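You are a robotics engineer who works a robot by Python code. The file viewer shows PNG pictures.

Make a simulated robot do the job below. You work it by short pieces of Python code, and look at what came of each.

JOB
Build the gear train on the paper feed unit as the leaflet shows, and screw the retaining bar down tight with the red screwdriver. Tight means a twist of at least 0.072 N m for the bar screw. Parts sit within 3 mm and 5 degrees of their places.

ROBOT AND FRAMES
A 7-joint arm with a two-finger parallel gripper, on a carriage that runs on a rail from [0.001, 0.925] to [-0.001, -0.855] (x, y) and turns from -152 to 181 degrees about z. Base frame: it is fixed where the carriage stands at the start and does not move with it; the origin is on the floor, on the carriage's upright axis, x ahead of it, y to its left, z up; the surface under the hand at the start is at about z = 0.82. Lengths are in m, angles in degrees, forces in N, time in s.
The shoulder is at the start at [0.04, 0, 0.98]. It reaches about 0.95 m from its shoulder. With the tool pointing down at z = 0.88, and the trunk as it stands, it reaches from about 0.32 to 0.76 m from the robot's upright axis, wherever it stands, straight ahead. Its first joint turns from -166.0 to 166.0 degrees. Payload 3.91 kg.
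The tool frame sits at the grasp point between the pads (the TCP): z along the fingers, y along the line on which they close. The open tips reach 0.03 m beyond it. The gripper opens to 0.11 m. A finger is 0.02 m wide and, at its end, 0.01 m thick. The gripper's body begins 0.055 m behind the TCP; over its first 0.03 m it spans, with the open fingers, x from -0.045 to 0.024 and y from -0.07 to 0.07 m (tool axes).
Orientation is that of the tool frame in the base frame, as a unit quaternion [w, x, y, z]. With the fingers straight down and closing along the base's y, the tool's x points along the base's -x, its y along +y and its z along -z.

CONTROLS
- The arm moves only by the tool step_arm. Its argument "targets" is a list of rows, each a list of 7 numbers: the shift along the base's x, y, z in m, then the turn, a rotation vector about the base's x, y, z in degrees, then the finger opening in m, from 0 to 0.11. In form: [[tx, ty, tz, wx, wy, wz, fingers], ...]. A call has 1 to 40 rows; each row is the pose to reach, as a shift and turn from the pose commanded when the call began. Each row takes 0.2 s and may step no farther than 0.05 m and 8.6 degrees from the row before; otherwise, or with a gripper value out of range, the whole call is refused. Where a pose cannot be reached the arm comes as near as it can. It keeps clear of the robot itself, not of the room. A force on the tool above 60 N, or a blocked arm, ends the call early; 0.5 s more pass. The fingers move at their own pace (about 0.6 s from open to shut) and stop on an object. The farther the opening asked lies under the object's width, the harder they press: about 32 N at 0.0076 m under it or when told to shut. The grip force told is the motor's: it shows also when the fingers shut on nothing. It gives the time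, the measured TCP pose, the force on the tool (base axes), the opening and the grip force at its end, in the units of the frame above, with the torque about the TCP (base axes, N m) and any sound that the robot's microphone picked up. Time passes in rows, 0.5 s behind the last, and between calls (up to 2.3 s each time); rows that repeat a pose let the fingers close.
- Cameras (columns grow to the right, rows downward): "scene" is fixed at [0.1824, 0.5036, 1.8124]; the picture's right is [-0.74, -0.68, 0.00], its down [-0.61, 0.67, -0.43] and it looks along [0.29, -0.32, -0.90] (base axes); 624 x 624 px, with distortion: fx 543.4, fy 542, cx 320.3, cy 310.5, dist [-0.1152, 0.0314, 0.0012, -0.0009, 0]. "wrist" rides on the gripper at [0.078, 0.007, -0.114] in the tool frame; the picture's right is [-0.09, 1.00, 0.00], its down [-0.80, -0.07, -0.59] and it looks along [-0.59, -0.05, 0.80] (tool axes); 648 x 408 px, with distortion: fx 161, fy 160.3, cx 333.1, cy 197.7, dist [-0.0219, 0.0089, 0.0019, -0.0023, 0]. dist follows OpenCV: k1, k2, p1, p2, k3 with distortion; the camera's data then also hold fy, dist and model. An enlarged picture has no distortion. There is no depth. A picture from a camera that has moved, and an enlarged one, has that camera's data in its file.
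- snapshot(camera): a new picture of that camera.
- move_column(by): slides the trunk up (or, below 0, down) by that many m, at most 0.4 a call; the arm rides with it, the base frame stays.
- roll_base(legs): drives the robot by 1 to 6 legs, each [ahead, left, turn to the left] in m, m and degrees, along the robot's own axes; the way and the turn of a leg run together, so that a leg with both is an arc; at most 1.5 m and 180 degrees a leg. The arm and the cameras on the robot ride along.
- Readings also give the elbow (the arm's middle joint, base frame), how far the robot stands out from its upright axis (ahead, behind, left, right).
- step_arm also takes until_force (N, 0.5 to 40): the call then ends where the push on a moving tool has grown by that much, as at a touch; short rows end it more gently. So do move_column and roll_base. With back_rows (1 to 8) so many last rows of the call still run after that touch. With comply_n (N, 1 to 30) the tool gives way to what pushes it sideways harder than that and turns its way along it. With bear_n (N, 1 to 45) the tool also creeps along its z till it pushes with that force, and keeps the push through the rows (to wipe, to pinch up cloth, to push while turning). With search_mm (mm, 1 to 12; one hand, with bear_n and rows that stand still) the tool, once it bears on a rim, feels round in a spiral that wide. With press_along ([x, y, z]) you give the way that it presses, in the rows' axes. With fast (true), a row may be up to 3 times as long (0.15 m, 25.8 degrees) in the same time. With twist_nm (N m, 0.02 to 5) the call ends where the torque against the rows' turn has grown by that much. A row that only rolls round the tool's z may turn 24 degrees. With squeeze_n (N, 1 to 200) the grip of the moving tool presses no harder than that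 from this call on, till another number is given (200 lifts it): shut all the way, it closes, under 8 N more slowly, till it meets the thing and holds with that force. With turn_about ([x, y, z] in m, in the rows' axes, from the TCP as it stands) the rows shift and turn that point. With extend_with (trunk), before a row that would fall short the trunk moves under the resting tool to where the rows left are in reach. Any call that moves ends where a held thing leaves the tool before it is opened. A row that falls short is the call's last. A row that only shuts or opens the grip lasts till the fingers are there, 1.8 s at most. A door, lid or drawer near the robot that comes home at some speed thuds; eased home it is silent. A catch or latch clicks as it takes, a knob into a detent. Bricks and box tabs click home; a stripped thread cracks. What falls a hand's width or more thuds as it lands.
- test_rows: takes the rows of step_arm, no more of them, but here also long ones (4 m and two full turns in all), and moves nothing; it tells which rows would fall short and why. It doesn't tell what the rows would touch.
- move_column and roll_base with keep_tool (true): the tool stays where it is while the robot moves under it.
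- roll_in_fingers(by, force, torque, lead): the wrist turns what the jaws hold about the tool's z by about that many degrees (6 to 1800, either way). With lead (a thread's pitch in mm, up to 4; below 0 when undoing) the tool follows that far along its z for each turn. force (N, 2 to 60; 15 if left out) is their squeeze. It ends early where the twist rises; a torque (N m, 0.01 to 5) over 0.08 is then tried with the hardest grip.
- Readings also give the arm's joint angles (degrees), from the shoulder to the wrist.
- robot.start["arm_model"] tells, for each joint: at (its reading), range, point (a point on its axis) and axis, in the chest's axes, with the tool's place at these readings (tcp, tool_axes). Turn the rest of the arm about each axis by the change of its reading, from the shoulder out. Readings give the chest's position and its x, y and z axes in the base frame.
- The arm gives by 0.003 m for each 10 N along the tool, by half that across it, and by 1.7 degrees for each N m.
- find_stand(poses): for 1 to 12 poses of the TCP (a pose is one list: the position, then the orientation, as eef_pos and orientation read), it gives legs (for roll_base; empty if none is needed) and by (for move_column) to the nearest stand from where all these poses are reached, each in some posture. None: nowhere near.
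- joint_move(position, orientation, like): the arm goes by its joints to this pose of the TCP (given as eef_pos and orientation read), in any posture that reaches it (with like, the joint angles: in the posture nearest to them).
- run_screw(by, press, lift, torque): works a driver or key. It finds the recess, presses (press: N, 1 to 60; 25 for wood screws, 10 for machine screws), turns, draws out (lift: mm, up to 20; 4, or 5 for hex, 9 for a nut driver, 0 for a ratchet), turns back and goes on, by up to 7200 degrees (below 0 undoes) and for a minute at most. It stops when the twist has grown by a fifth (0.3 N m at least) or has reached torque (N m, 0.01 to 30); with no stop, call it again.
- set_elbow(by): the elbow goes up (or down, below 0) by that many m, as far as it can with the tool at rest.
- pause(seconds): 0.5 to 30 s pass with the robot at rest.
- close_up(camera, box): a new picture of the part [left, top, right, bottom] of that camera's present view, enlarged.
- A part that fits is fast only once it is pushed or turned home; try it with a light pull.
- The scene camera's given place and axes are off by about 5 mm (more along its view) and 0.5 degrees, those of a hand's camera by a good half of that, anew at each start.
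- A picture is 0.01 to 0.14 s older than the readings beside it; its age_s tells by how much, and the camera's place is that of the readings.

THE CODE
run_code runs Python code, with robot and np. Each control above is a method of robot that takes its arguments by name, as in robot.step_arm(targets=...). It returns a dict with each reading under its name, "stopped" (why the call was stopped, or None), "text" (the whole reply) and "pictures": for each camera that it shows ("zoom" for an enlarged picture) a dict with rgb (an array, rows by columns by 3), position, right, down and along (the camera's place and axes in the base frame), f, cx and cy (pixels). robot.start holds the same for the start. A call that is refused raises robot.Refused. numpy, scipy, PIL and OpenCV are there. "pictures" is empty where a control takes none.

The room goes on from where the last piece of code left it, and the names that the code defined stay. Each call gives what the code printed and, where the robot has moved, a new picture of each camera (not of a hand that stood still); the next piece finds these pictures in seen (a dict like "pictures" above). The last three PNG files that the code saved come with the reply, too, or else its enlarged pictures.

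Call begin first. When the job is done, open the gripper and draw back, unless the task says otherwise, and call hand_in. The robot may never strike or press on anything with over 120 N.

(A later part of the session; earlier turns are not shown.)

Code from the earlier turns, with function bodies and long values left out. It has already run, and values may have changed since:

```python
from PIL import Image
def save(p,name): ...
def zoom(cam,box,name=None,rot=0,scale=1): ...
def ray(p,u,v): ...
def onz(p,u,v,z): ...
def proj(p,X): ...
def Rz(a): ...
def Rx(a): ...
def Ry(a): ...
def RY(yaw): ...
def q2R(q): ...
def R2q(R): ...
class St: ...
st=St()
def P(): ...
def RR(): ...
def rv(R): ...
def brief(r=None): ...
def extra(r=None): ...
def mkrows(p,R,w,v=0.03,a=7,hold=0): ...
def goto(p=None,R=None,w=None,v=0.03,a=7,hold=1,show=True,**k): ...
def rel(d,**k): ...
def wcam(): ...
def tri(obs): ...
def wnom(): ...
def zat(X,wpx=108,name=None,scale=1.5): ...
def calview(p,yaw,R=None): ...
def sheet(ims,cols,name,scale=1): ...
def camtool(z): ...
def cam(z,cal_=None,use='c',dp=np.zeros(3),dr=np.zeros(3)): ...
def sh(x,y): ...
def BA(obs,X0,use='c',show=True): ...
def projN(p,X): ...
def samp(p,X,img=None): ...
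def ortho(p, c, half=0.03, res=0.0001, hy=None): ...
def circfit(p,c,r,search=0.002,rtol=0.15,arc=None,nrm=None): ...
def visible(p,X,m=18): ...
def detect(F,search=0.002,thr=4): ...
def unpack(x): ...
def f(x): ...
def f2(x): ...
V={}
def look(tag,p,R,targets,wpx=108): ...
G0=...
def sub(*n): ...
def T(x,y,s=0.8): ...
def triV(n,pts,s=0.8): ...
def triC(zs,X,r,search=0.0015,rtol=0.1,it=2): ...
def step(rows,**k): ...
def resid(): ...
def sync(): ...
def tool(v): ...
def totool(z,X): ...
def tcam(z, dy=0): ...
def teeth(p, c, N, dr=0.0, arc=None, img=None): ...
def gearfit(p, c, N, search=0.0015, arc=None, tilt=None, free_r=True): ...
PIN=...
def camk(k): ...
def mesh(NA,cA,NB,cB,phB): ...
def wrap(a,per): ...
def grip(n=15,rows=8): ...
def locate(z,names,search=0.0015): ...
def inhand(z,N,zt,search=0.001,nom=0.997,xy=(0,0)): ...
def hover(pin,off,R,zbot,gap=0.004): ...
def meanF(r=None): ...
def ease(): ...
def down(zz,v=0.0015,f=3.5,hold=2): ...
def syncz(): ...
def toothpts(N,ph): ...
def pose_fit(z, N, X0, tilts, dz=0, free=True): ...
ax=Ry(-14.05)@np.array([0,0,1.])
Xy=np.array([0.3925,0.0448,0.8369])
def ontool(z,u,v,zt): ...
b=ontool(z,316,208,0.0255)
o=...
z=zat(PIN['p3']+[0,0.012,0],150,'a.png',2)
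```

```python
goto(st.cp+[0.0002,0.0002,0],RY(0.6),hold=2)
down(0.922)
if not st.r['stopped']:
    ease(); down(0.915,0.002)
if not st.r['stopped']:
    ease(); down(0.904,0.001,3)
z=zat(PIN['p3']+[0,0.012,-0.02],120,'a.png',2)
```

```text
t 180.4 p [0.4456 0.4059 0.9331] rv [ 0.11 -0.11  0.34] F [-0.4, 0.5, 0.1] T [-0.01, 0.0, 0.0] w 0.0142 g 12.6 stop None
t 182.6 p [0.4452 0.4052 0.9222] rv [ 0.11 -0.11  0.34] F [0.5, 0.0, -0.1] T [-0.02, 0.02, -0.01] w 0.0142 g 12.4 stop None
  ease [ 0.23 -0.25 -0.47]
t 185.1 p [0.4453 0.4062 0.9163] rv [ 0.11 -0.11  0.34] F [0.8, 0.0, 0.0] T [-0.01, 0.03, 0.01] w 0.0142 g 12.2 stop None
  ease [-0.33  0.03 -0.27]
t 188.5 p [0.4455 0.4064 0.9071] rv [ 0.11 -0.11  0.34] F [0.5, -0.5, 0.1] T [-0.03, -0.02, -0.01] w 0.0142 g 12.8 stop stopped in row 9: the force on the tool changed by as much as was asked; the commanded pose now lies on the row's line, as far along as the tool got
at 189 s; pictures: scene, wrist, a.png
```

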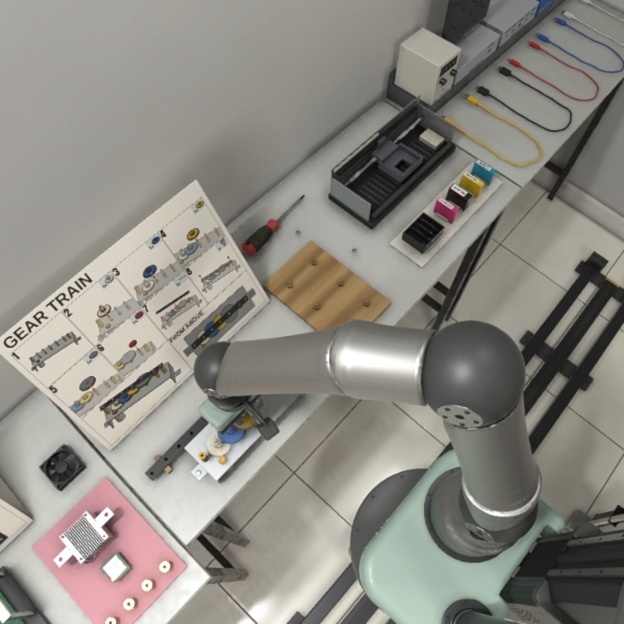

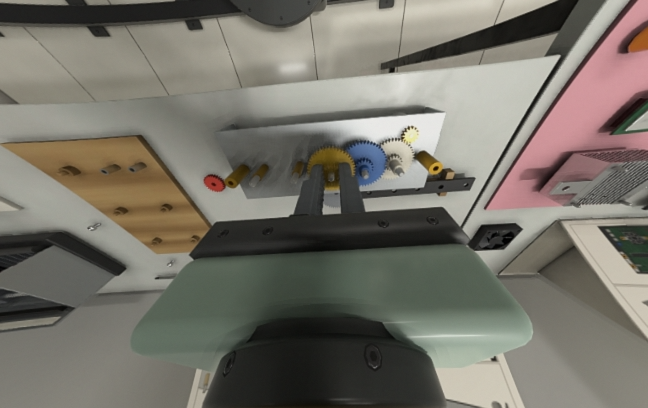

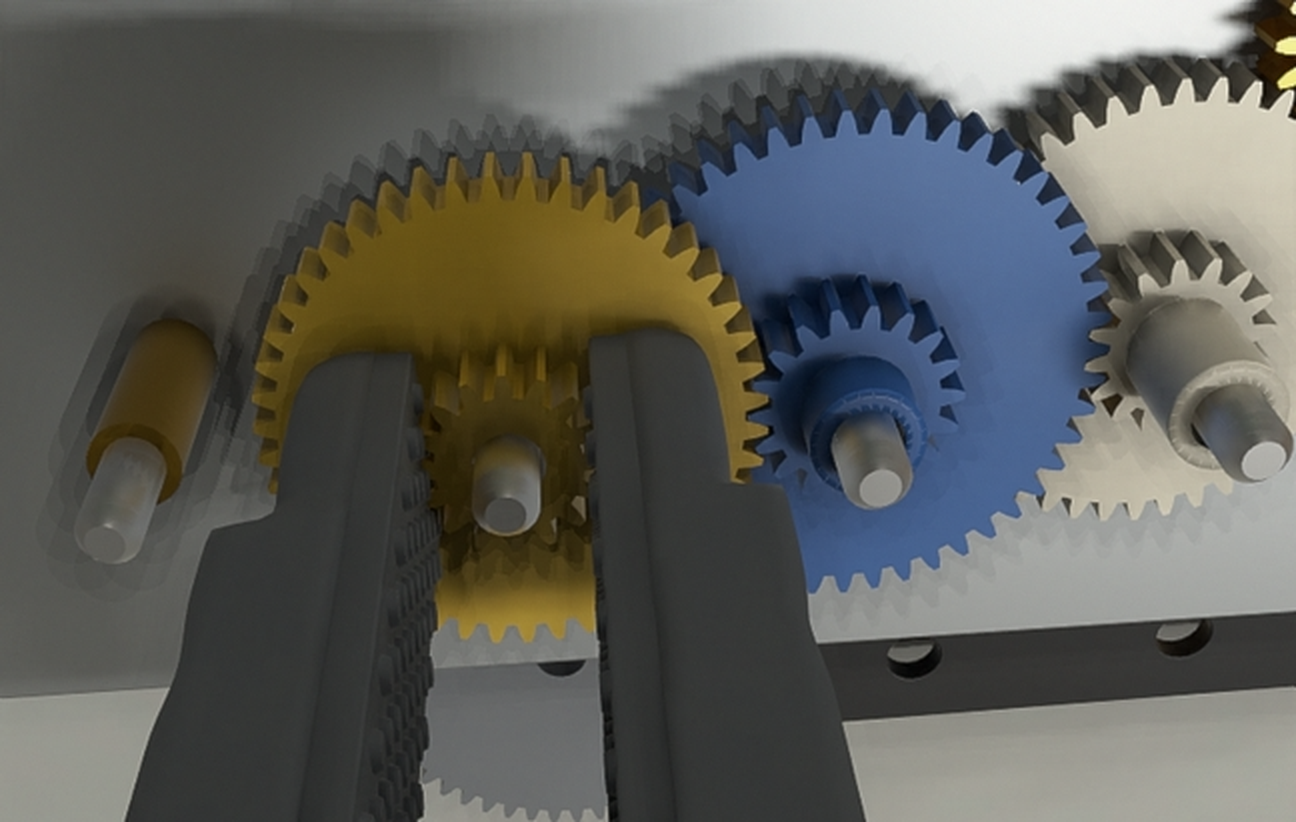

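```python
goto(w=0.024,hold=4)
rel([0,0,0.02],v=0.01,show=False); rel([0,0,0.02],v=0.01,show=False)
goto([0.47,0.41,0.945],RY(0),show=False); goto([0.49,0.40,0.945],RY(0),show=False); goto([0.50,0.40,0.945],RY(0),hold=4)
syncz()
z=zat(PIN['p3']-[0,0.0,0.02],108,'a.png',1.2); print(locate(z,['p2','p3','p4']))
print(gearfit(cam(z),np.r_[PIN['p3'][:2],0.8762],46,0.001))
gy=gearfit(cam(z),np.r_[PIN['p3'][:2],0.8829],16,0.001); print(gy)
print('need',mesh(54,PIN['p4'],16,PIN['p3'],gy[1]))
V['grey']=[]; G0['bar']=[0.5,0.53,0.83]; V['bar']=[]
look('',[0.56,0.41,0.945],RY(0),sub('grey','bar'))
look('',[0.505,0.44,0.945],RY(90),sub('grey','bar'))
look('',[0.505,0.40,0.945],RY(-90),sub('grey'))
look('',[0.505,0.50,0.945],RY(-90),sub('bar'))
sheet([z['rgb'] for z in V['grey']+V['bar']],2,'b.png')
```

```text
t 189.9 p [0.4455 0.4064 0.9072] rv [ 0.11 -0.11  0.34] F [-0.1, 0.5, -0.9] T [-0.01, 0.0, 0.01] w 0.0241 g 0.1 stop None
t 194.5 p [0.4998 0.4004 0.9459] rv [ 0.11 -0.11 -0.11] F [-0.1, -1.0, -0.4] T [0.02, -0.01, -0.02] w 0.0241 g 0.0 stop None
syncz 0.5 6
   p2 [0.12 0.39] 1.8 13.6
   p3 [0.17 0.41] 1.8 11.0
   p4 [0.24 0.43] 1.8 8.4
[0.0002 0.0004 0.    ]
(array([0.4449, 0.4068, 0.8762]), np.float64(7.192160428000457), np.float64(1.00313359691679), np.float64(10.470753485743467))
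(array([0.445 , 0.4068, 0.8829]), np.float64(21.81646327782708), np.float64(0.9965344868872845), np.float64(9.710735756302919))
need 0.14311156641708767
t 196.0 p [0.5599 0.4092 0.9451] rv [ 0.11 -0.11 -0.11] F [0.7, -0.2, 0.0] T [0.01, -0.01, -0.02] w 0.0241 g 0.1 stop None
t 199.5 p [0.5044 0.4399 0.9449] rv [-0.13 -0.38 89.84] F [0.3, -1.0, -0.9] T [-0.01, 0.0, 0.03] w 0.0241 g 0.1 stop None
t 205.6 p [0.5059 0.3998 0.9454] rv [  0.25  -0.13 -90.16] F [-0.5, 0.0, -0.4] T [0.04, -0.01, 0.06] w 0.0241 g 0.0 stop None
t 207.3 p [0.5046 0.4985 0.9441] rv [  0.25  -0.13 -90.16] F [0.3, 0.4, 0.0] T [0.01, -0.01, 0.0] w 0.0241 g 0.0 stop None
at 207 s; pictures: scene, wrist, a.png, b.png
```

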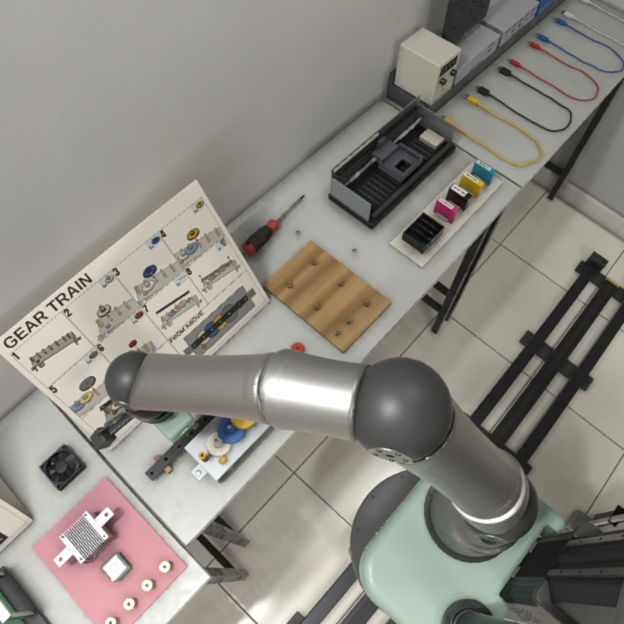

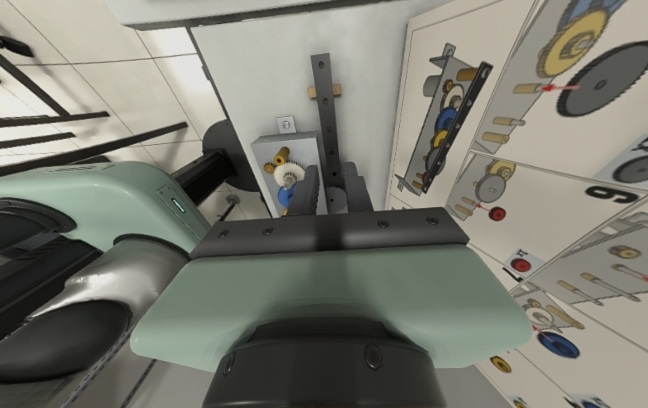

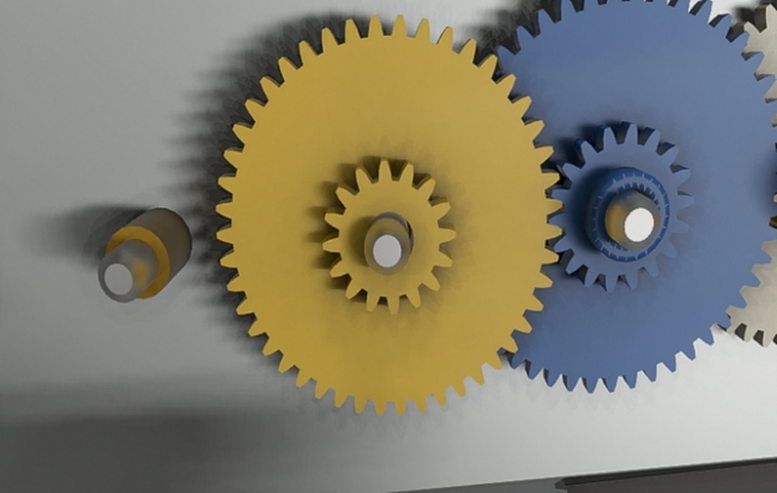

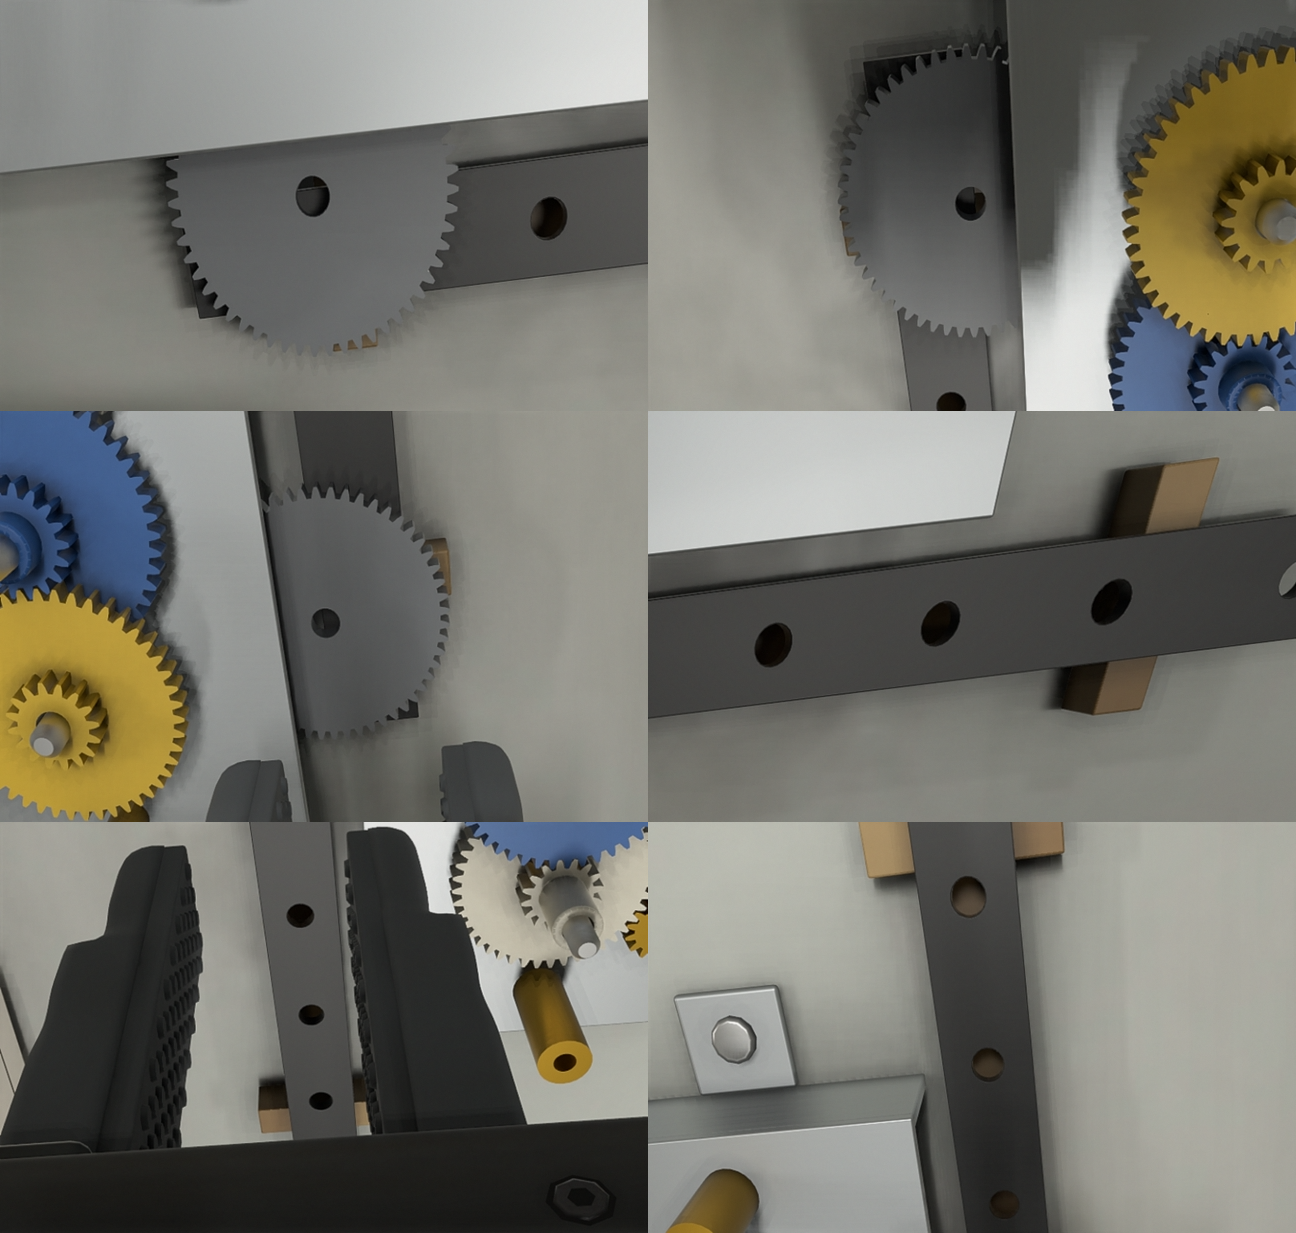

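```python
Xg,e=triV('grey',{0:(313,196),1:(970,203),2:(325,622)},1); print(Xg,e)
for z in V['grey']: print(pose_fit(z,54,Xg,[(a,b) for a in(-2,0,2) for b in (-4,-2,0,2,4)],0))
print('bar p1',triV('bar',{0:(1111,601),1:(320,1101),2:(968,896)},1))
print('bar p2',triV('bar',{0:(940,623),1:(311,1014),2:(988,1064)},1))
print('bar p3',triV('bar',{0:(773,644),1:(300,915),2:(1004,1204)},1))
print('plate corner',triV('bar',{0:(993,516),2:(915,1120)},1))
print('foot corner',onz(cam(V['bar'][2]),*T(924,1075,1),0.819))
print('block',triV('bar',{0:(1165,464),2:(873,878)},1))
print('bar corner',triV('grey',{0:(200,319),1:(864,62),2:(418,717)},1))
sheet([ortho(cam(V['grey'][i]),[0.495,0.405,Xg[2]],0.04,0.00015,0.045) for i in range(3)]+[ortho(cam(V['bar'][0]),[0.495,0.54,Xg[2]-0.0055],0.04,0.00015,0.045)],2,'a.png')
```

```text
[0.4955 0.4083 0.8406] [0.53, 0.23, 0.31]
(array([0.4953, 0.4085, 0.8412]), array([2.4553, 0.5287]), np.float64(0.9616903395350583), np.float64(4.3232883987392405))
(array([0.4955, 0.4082, 0.8409]), array([-0.7293,  0.6123]), np.float64(0.7591387569849445), np.float64(3.8522424443822514))
(array([0.4956, 0.4079, 0.8408]), array([ 0.4368, -0.0927]), np.float64(0.7557785118577767), np.float64(4.188705663436317))
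bar p1 (array([0.502 , 0.5546, 0.8333]), [0.55, 0.27, 0.48])
bar p2 (array([0.5026, 0.5223, 0.8333]), [0.57, 0.39, 0.58])
bar p3 (array([0.5031, 0.49  , 0.8335]), [0.54, 0.31, 0.54])
plate corner (array([0.487 , 0.5177, 0.855 ]), [0.77, 0.77])
foot corner [0.487  0.5177 0.819 ]
block (array([0.4825, 0.5592, 0.8303]), [0.97, 0.97])
bar corner (array([0.5149, 0.3818, 0.8351]), [0.52, 0.29, 0.37])
at 207 s; pictures: a.png
```

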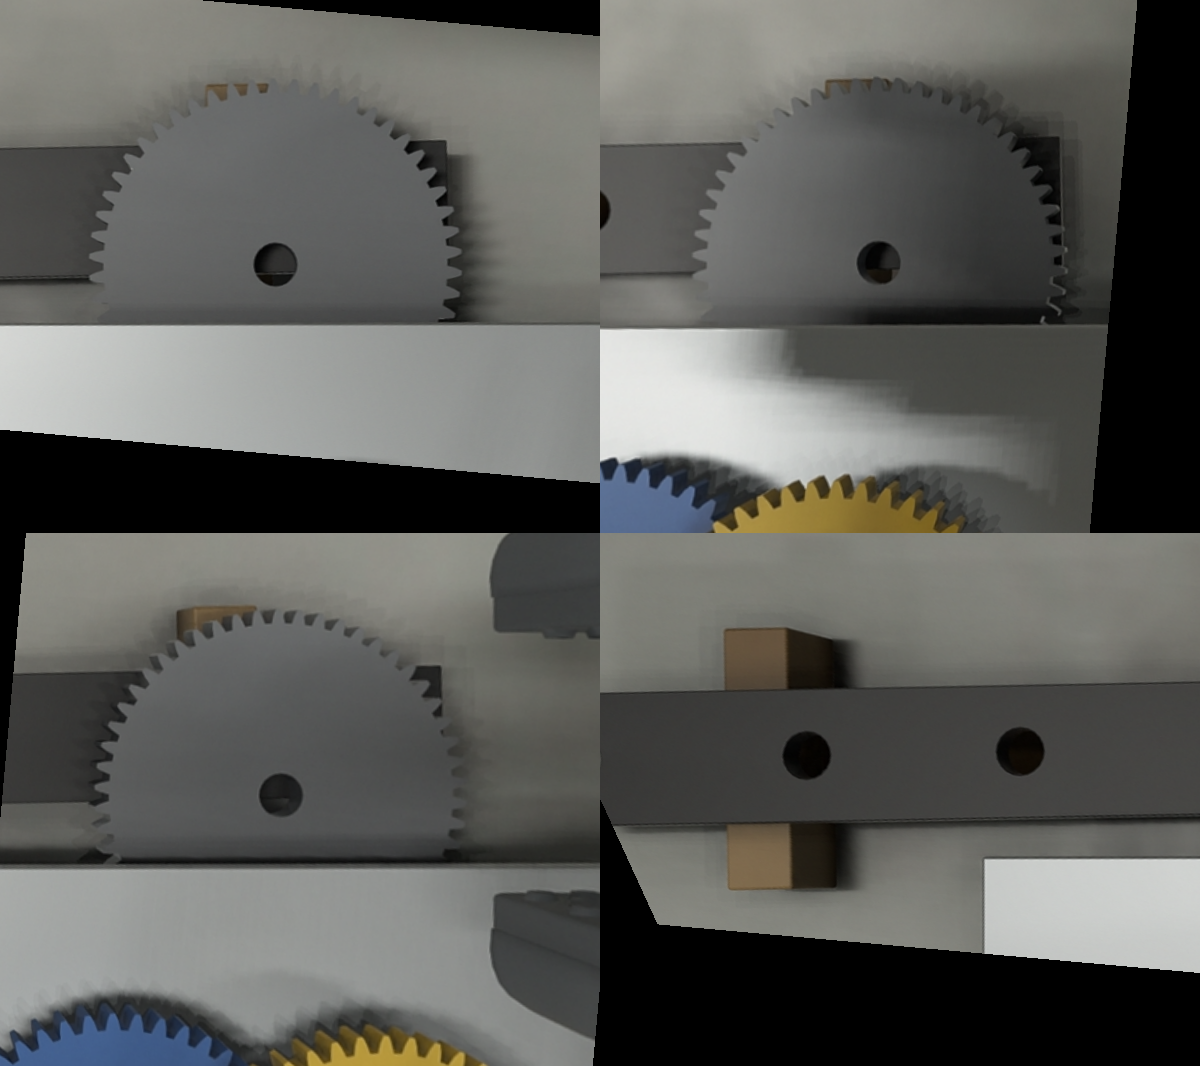

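```python
goto([0.505,0.42,0.95],RY(0),w=0.068,show=False)
goto([0.5002,0.4083,0.905],RY(0),v=0.015,hold=1)
goto([0.5002,0.4083,0.892],RY(0),v=0.005,hold=4)
z=zat([0.49,0.408,0.85],140,'a.png',2)
p=cam(z)
im=ortho(p,[0.49,0.408,0.8555],0.02,0.0001,0.06); Image.fromarray(im).save('b.png')
print(circfit(p,[0.4955,0.4082,0.8409],0.00325))
print(locate(z,['p3','p4','p2']))
```

```text
t 211.4 p [0.5014 0.407  0.9044] rv [-0.23  0.   -0.11] F [-0.1, 0.9, 0.3] T [-0.01, 0.03, -0.01] w 0.0681 g 0.0 stop None
t 212.8 p [0.501  0.4094 0.8927] rv [-0.23  0.   -0.11] F [-0.1, -0.3, -0.3] T [-0.01, 0.01, -0.02] w 0.0681 g 0.0 stop None
(array([0.4955, 0.4079, 0.8409]), np.float64(0.0032138770004520134), np.float64(6.368345038000159))
   p3 [-0.06 -0.22] 1.8 8.3
   p4 [-0.1  -0.12] 1.77 6.8
[-0.0001 -0.0002  0.    ]
at 213 s; pictures: scene, wrist, a.png, b.png
```

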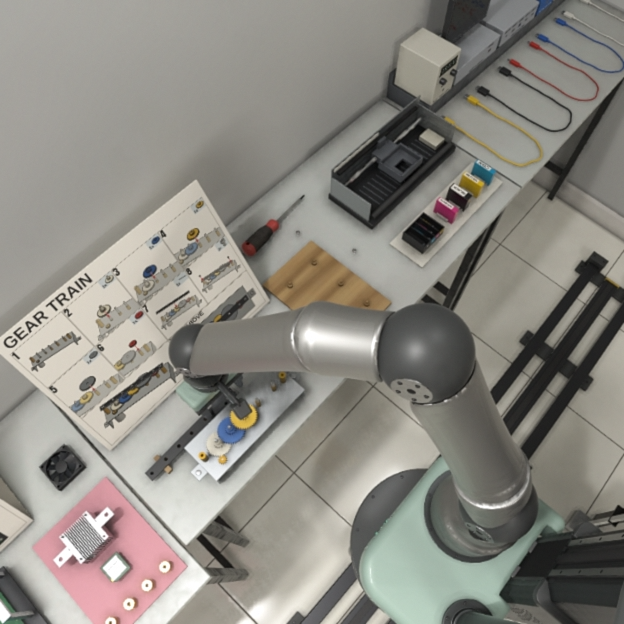

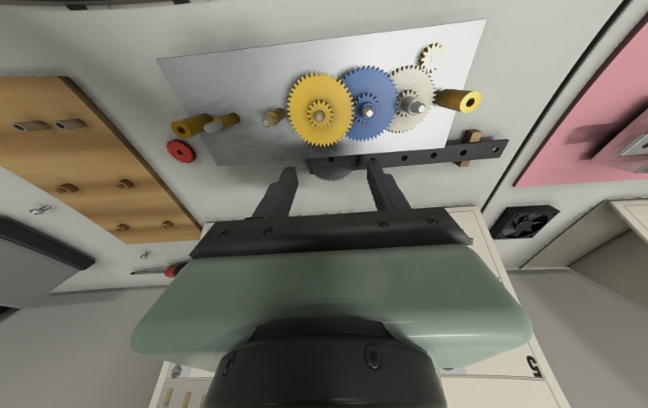

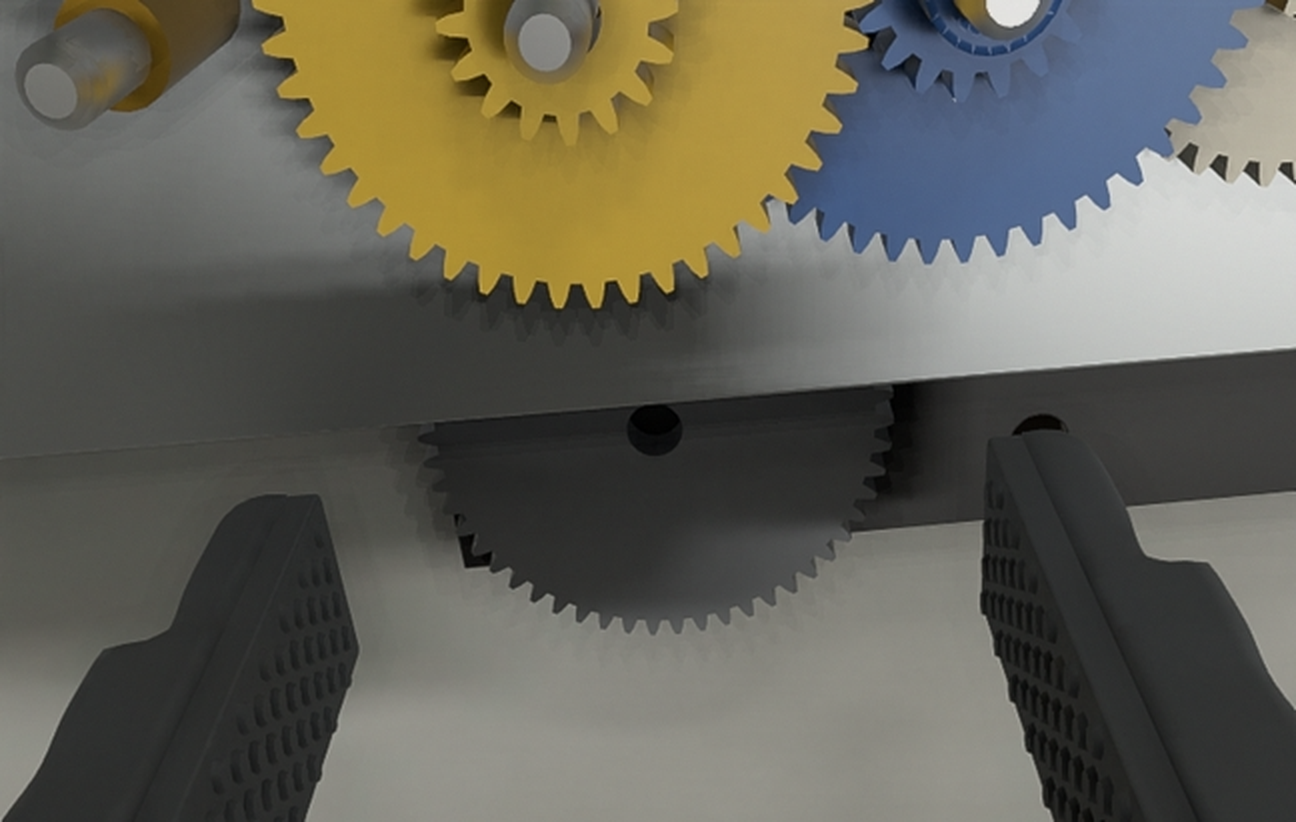

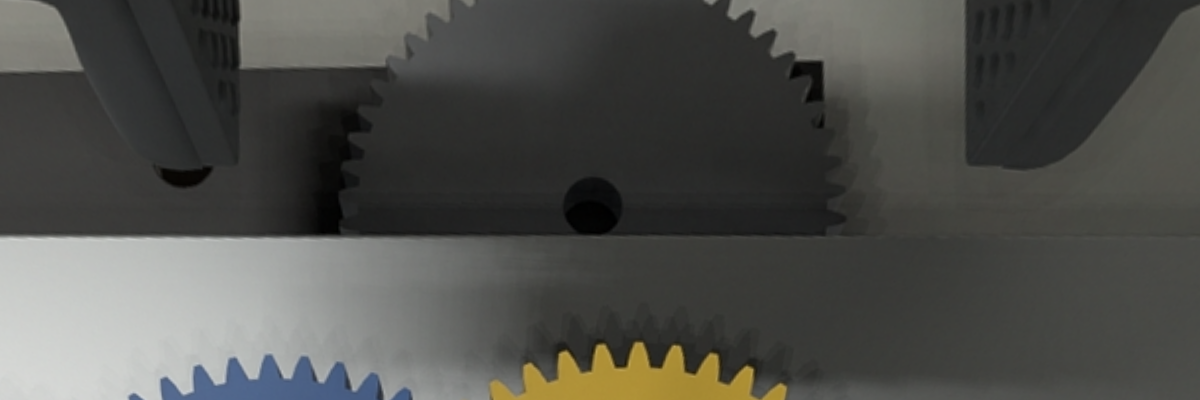

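```python
goto([0.4992,0.4080,0.892],hold=1)
down(0.872,0.003,3)
if not st.r['stopped']: down(0.863,0.0008,2.5)
z=zat([0.495,0.408,0.84],120,'a.png',1.5)
print(circfit(cam(z),[0.4955,0.4082,0.8409],0.00325))
```

```text
t 213.3 p [0.4999 0.4075 0.8928] rv [-0.23  0.   -0.11] F [0.4, -0.1, -0.6] T [0.02, -0.03, -0.03] w 0.0681 g 0.0 stop None
t 215.3 p [0.499  0.4074 0.8723] rv [-0.23  0.   -0.11] F [0.6, -0.1, 0.2] T [0.0, -0.01, 0.03] w 0.0681 g 0.0 stop None
t 218.2 p [0.5008 0.4083 0.8658] rv [-0.11  0.   -0.11] F [-0.6, -0.3, 0.4] T [0.04, 0.0, -0.02] w 0.068 g 0.1 stop stopped in row 12: the force on the tool changed by as much as was asked; the commanded pose now lies on the row's line, as far along as the tool got
(array([0.4968, 0.4077, 0.8409]), np.float64(0.002582515795211385), np.float64(3.8234008900414387))
at 218 s; pictures: scene, wrist, a.png
```

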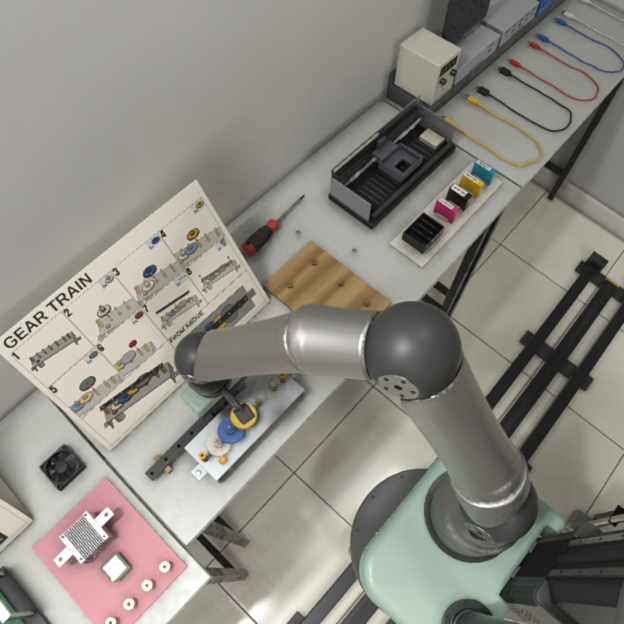

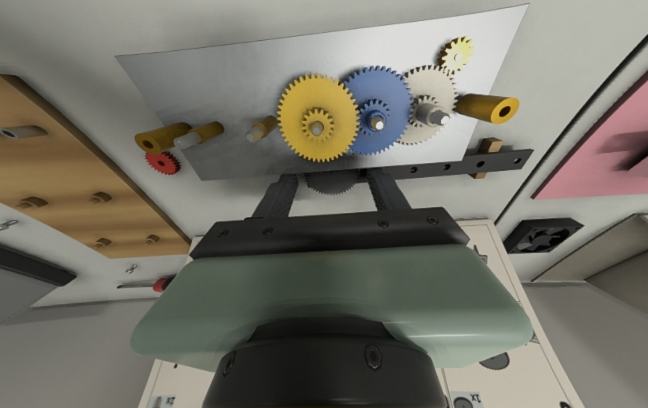

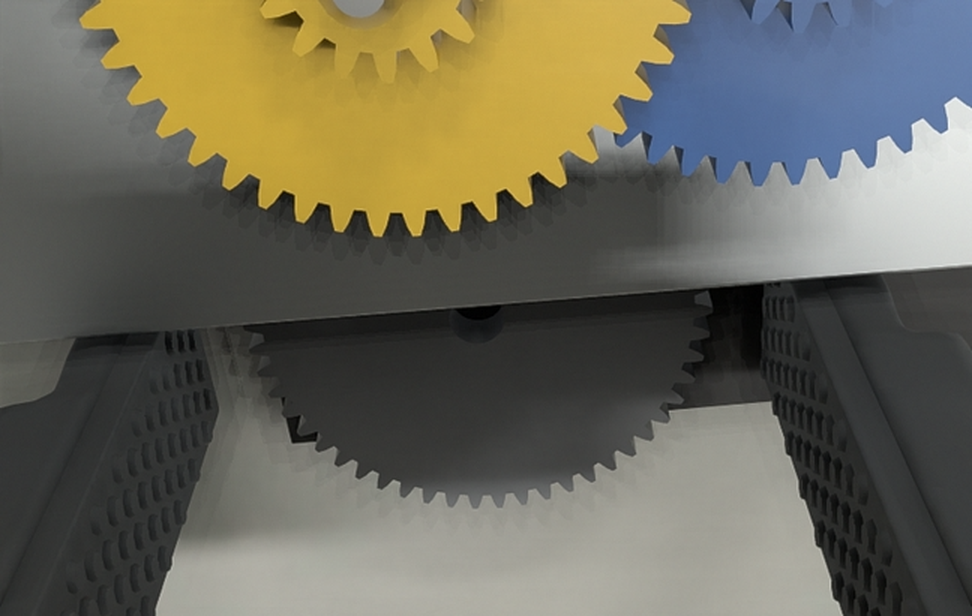

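```python
rel([0,0,0.0006],hold=2)
grip(15)
if 0.05<st.r['width']<0.058:
    rel([0,0,0.004],v=0.002,until_force=3)
    rel([0.027,0,0],v=0.004,until_force=3)
    z=zat(tool([0,0,0.03]),120,'a.png',1.5)
```

```text
t 218.9 p [0.5008 0.4083 0.8658] rv [-0.23  0.   -0.11] F [1.0, 0.4, 0.7] T [0.02, 0.02, -0.01] w 0.068 g 0.1 stop None
t 221.7 p [0.5008 0.4083 0.8659] rv [-0.23  0.   -0.11] F [-0.3, -0.4, -0.2] T [0.01, -0.04, 0.01] w 0.0523 g 15.6 stop None
t 222.8 p [0.4989 0.4075 0.87  ] rv [-0.23  0.   -0.11] F [0.5, 0.2, 0.4] T [0.04, -0.02, 0.03] w 0.0523 g 15.6 stop None
t 224.6 p [0.5269 0.4073 0.8697] rv [-0.23  0.   -0.11] F [-0.8, -0.1, -0.2] T [-0.04, 0.01, -0.02] w 0.0523 g 15.5 stop None
at 225 s; pictures: scene, wrist, a.png
```

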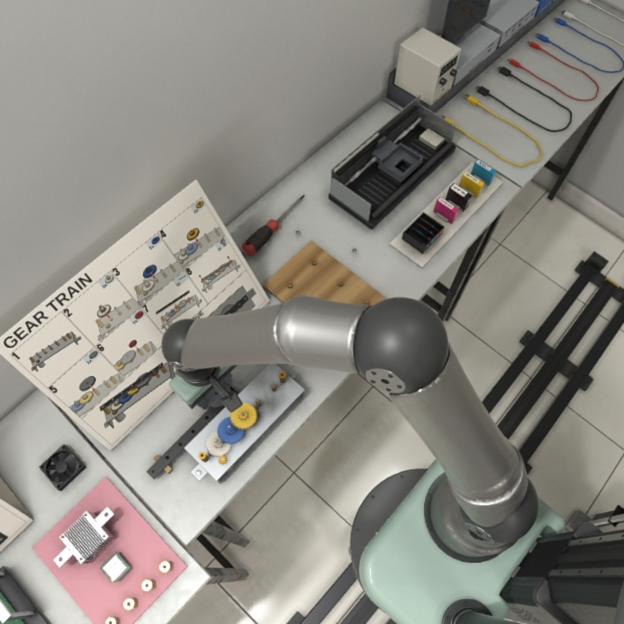

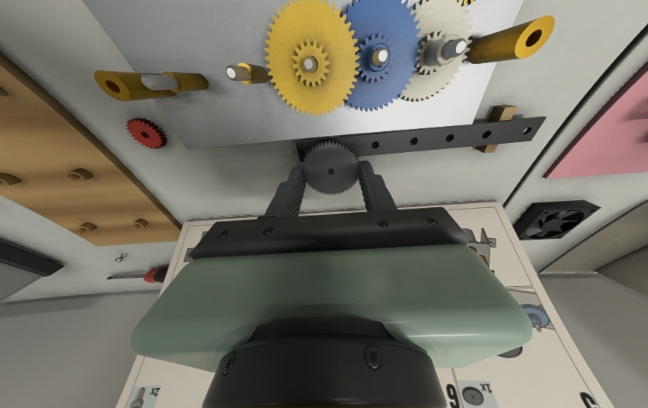

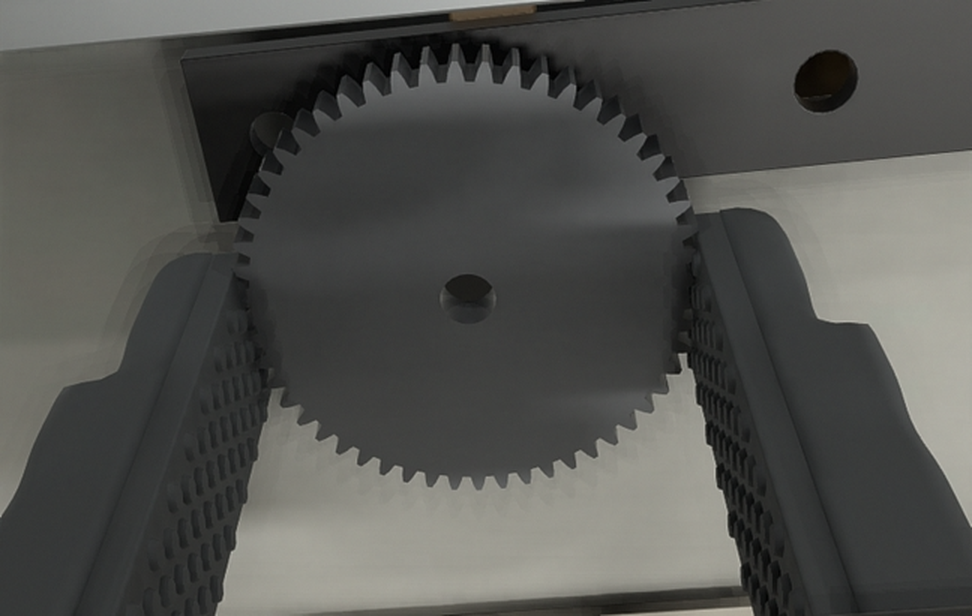

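```python
rel([0,0,0.03],v=0.006,until_force=3)
goto([0.52,0.39,0.95],show=False)
goto([0.50,0.37,0.955],RY(-45),a=5,show=False)
goto([0.49,0.35,0.955],RY(-90),a=5,hold=4); syncz()
z=zat(tool([0,0,0.027]),108,'a.png',1.5)
hg=inhand(z,54,0.025,0.001,xy=(0.0037,0))
o=pose_fit(z,54,tool(hg[1]),[(0,0),(1,0),(-1,0)],0); print(o,totool(z,o[0])*1000)
c=circfit(cam(z),tool(hg[0]),0.00325,0.001,0.05); print(c,totool(z,c[0])*1000)
```

```text
t 226.2 p [0.5266 0.4081 0.9022] rv [-0.23  0.   -0.11] F [0.0, -0.2, 0.3] T [0.01, -0.03, 0.01] w 0.0523 g 15.4 stop None
t 232.4 p [0.4907 0.3497 0.9551] rv [ -0.13   0.   -89.84] F [0.3, 0.3, 0.3] T [0.0, -0.04, 0.01] w 0.0523 g 15.1 stop None
syncz -0.13 8
inhand level [ 3.6894 -0.1472 25.    ] scale 0.9985 -> by size [ 3.7966 -0.1344 24.7917] phase 0.65 score 6.1
(array([0.4898, 0.3536, 0.9297]), array([ 0.0477, -0.2083]), np.float64(0.7051599966104092), np.float64(5.970301377095567)) [ 3.618  -0.1568 25.1386]
(array([0.4898, 0.3537, 0.9299]), np.float64(0.003274147685555325), np.float64(4.756313274450894)) [ 3.6733 -0.2116 25.    ]
at 232 s; pictures: scene, wrist, a.png
```

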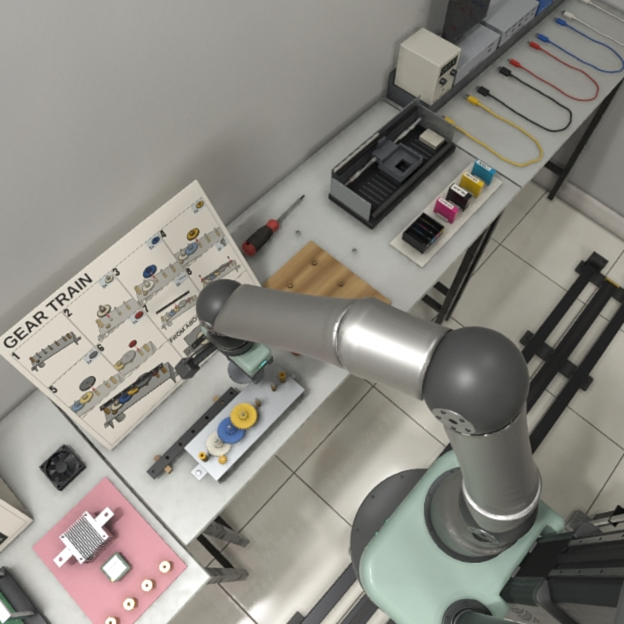

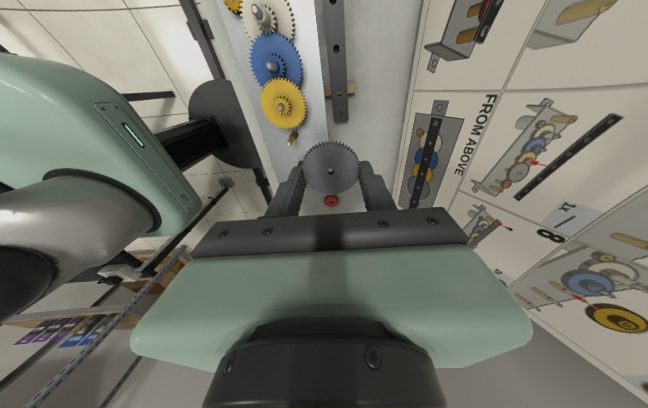

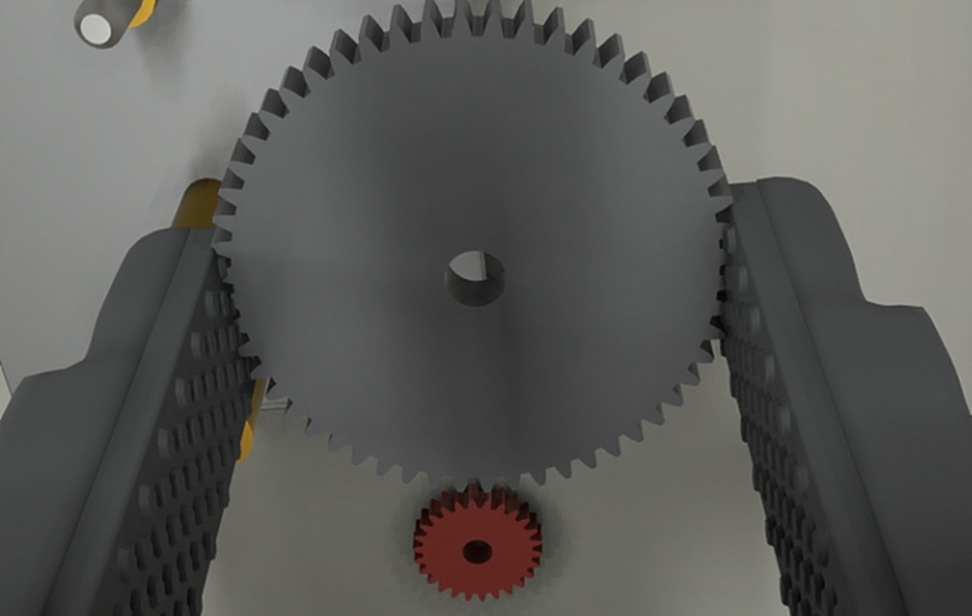

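```python
hover('p4',(0.0037,-0.00015),RY(-90.5),0.0306)
z=zat(PIN['p4']+[0,0.022,0],160,'a.png',2)
print(locate(z,['p1','p2','p3']))
gy2=gearfit(cam(z),np.r_[PIN['p3'][:2],0.8829],16,0.001); print(gy2); print('need',mesh(54,PIN['p4'],16,PIN['p3'],gy2[1]))
print(gearfit(cam(z),np.r_[PIN['p3'][:2],0.8762],46,0.001))
hg=inhand(z,54,0.025,0.001,xy=(0.0037,0)); resid()
```

```text
t 233.3 p [0.4447 0.3672 0.946 ] rv [ -0.    -0.   -90.24] F [0.7, -0.6, -1.3] T [-0.04, -0.02, -0.02] w 0.0523 g 15.5 stop None
t 235.2 p [0.4464 0.3676 0.9279] rv [ -0.     0.13 -90.24] F [0.2, -0.3, -0.7] T [-0.03, 0.02, 0.0] w 0.0523 g 16.2 stop None
   p3 [-0.23 -0.7 ] 1.92 5.1
[-0.0002 -0.0007  0.    ]
(array([0.4444, 0.4062, 0.8829]), np.float64(21.54969632973113), np.float64(0.9983970684462941), np.float64(7.607830758739797))
need 0.22215362511219627
(array([0.4444, 0.4063, 0.8762]), np.float64(6.871150213508077), np.float64(1.001200523416705), np.float64(6.664882953415001))
inhand level [ 3.6536 -0.1629 25.    ] scale 0.9979 -> by size [ 3.7204 -0.1549 24.8702] phase 0.17 score 5.5
resid n 10 [ 0.58 -0.12  0.21 -0.15  0.02 -0.02] sd [0.72 0.48 0.93 0.11 0.03 0.16]
at 235 s; pictures: scene, wrist, a.png
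```

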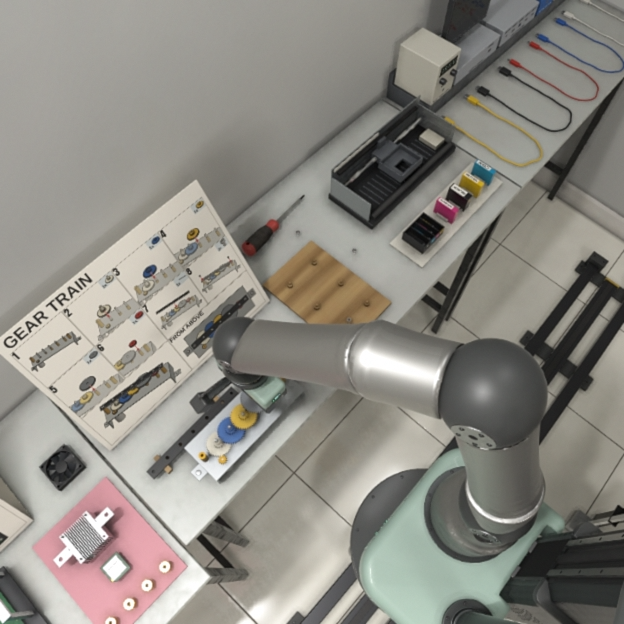

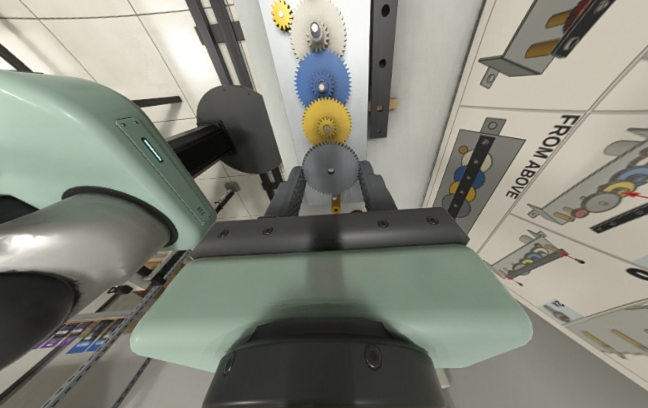

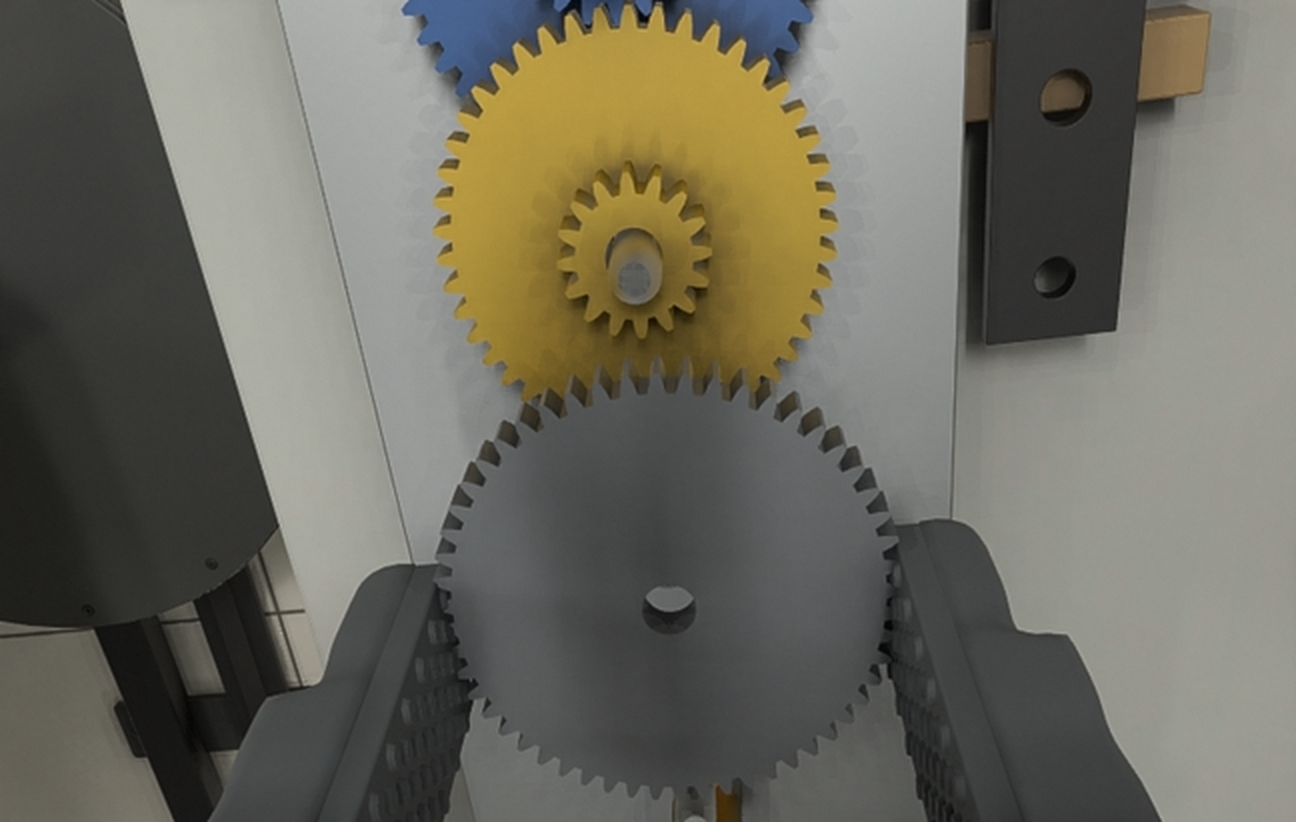

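```python
z=zat((PIN['p2']+PIN['p3'])/2,108); e=locate(z,['p2','p3'],0.001); print(e)
if e is not None and np.linalg.norm(e)<0.001:
    rel([e[0],e[1],0],hold=2)
    down(0.9165,0.001,3)
    if not st.r['stopped']:
        ease(); down(0.905,0.001,3)
z=zat(PIN['p4']+[0,0.012,-0.01],130,'a.png',2)
```

```text
p2 [-0.08 -0.03] 1.8 11.3
   p3 [-0.02 -0.57] 2.03 4.7
[-0.0001 -0.      0.    ]
t 235.9 p [0.4464 0.3676 0.9278] rv [ -0.     0.13 -90.24] F [0.8, -0.2, 0.3] T [-0.03, 0.03, -0.02] w 0.0523 g 16.0 stop None
t 238.7 p [0.4437 0.3671 0.9179] rv [ -0.     0.13 -90.24] F [-0.4, 0.7, 0.0] T [0.02, -0.01, -0.03] w 0.0523 g 15.9 stop None
  ease [-0.08 -0.08 -0.01]
t 242.4 p [0.4454 0.3671 0.9084] rv [ -0.     0.13 -90.24] F [-0.2, 0.1, 0.2] T [0.0, 0.04, -0.01] w 0.0523 g 15.7 stop stopped in row 11: the force on the tool changed by as much as was asked; the commanded pose now lies on the row's line, as far along as the tool got
at 242 s; pictures: scene, wrist, a.png
```

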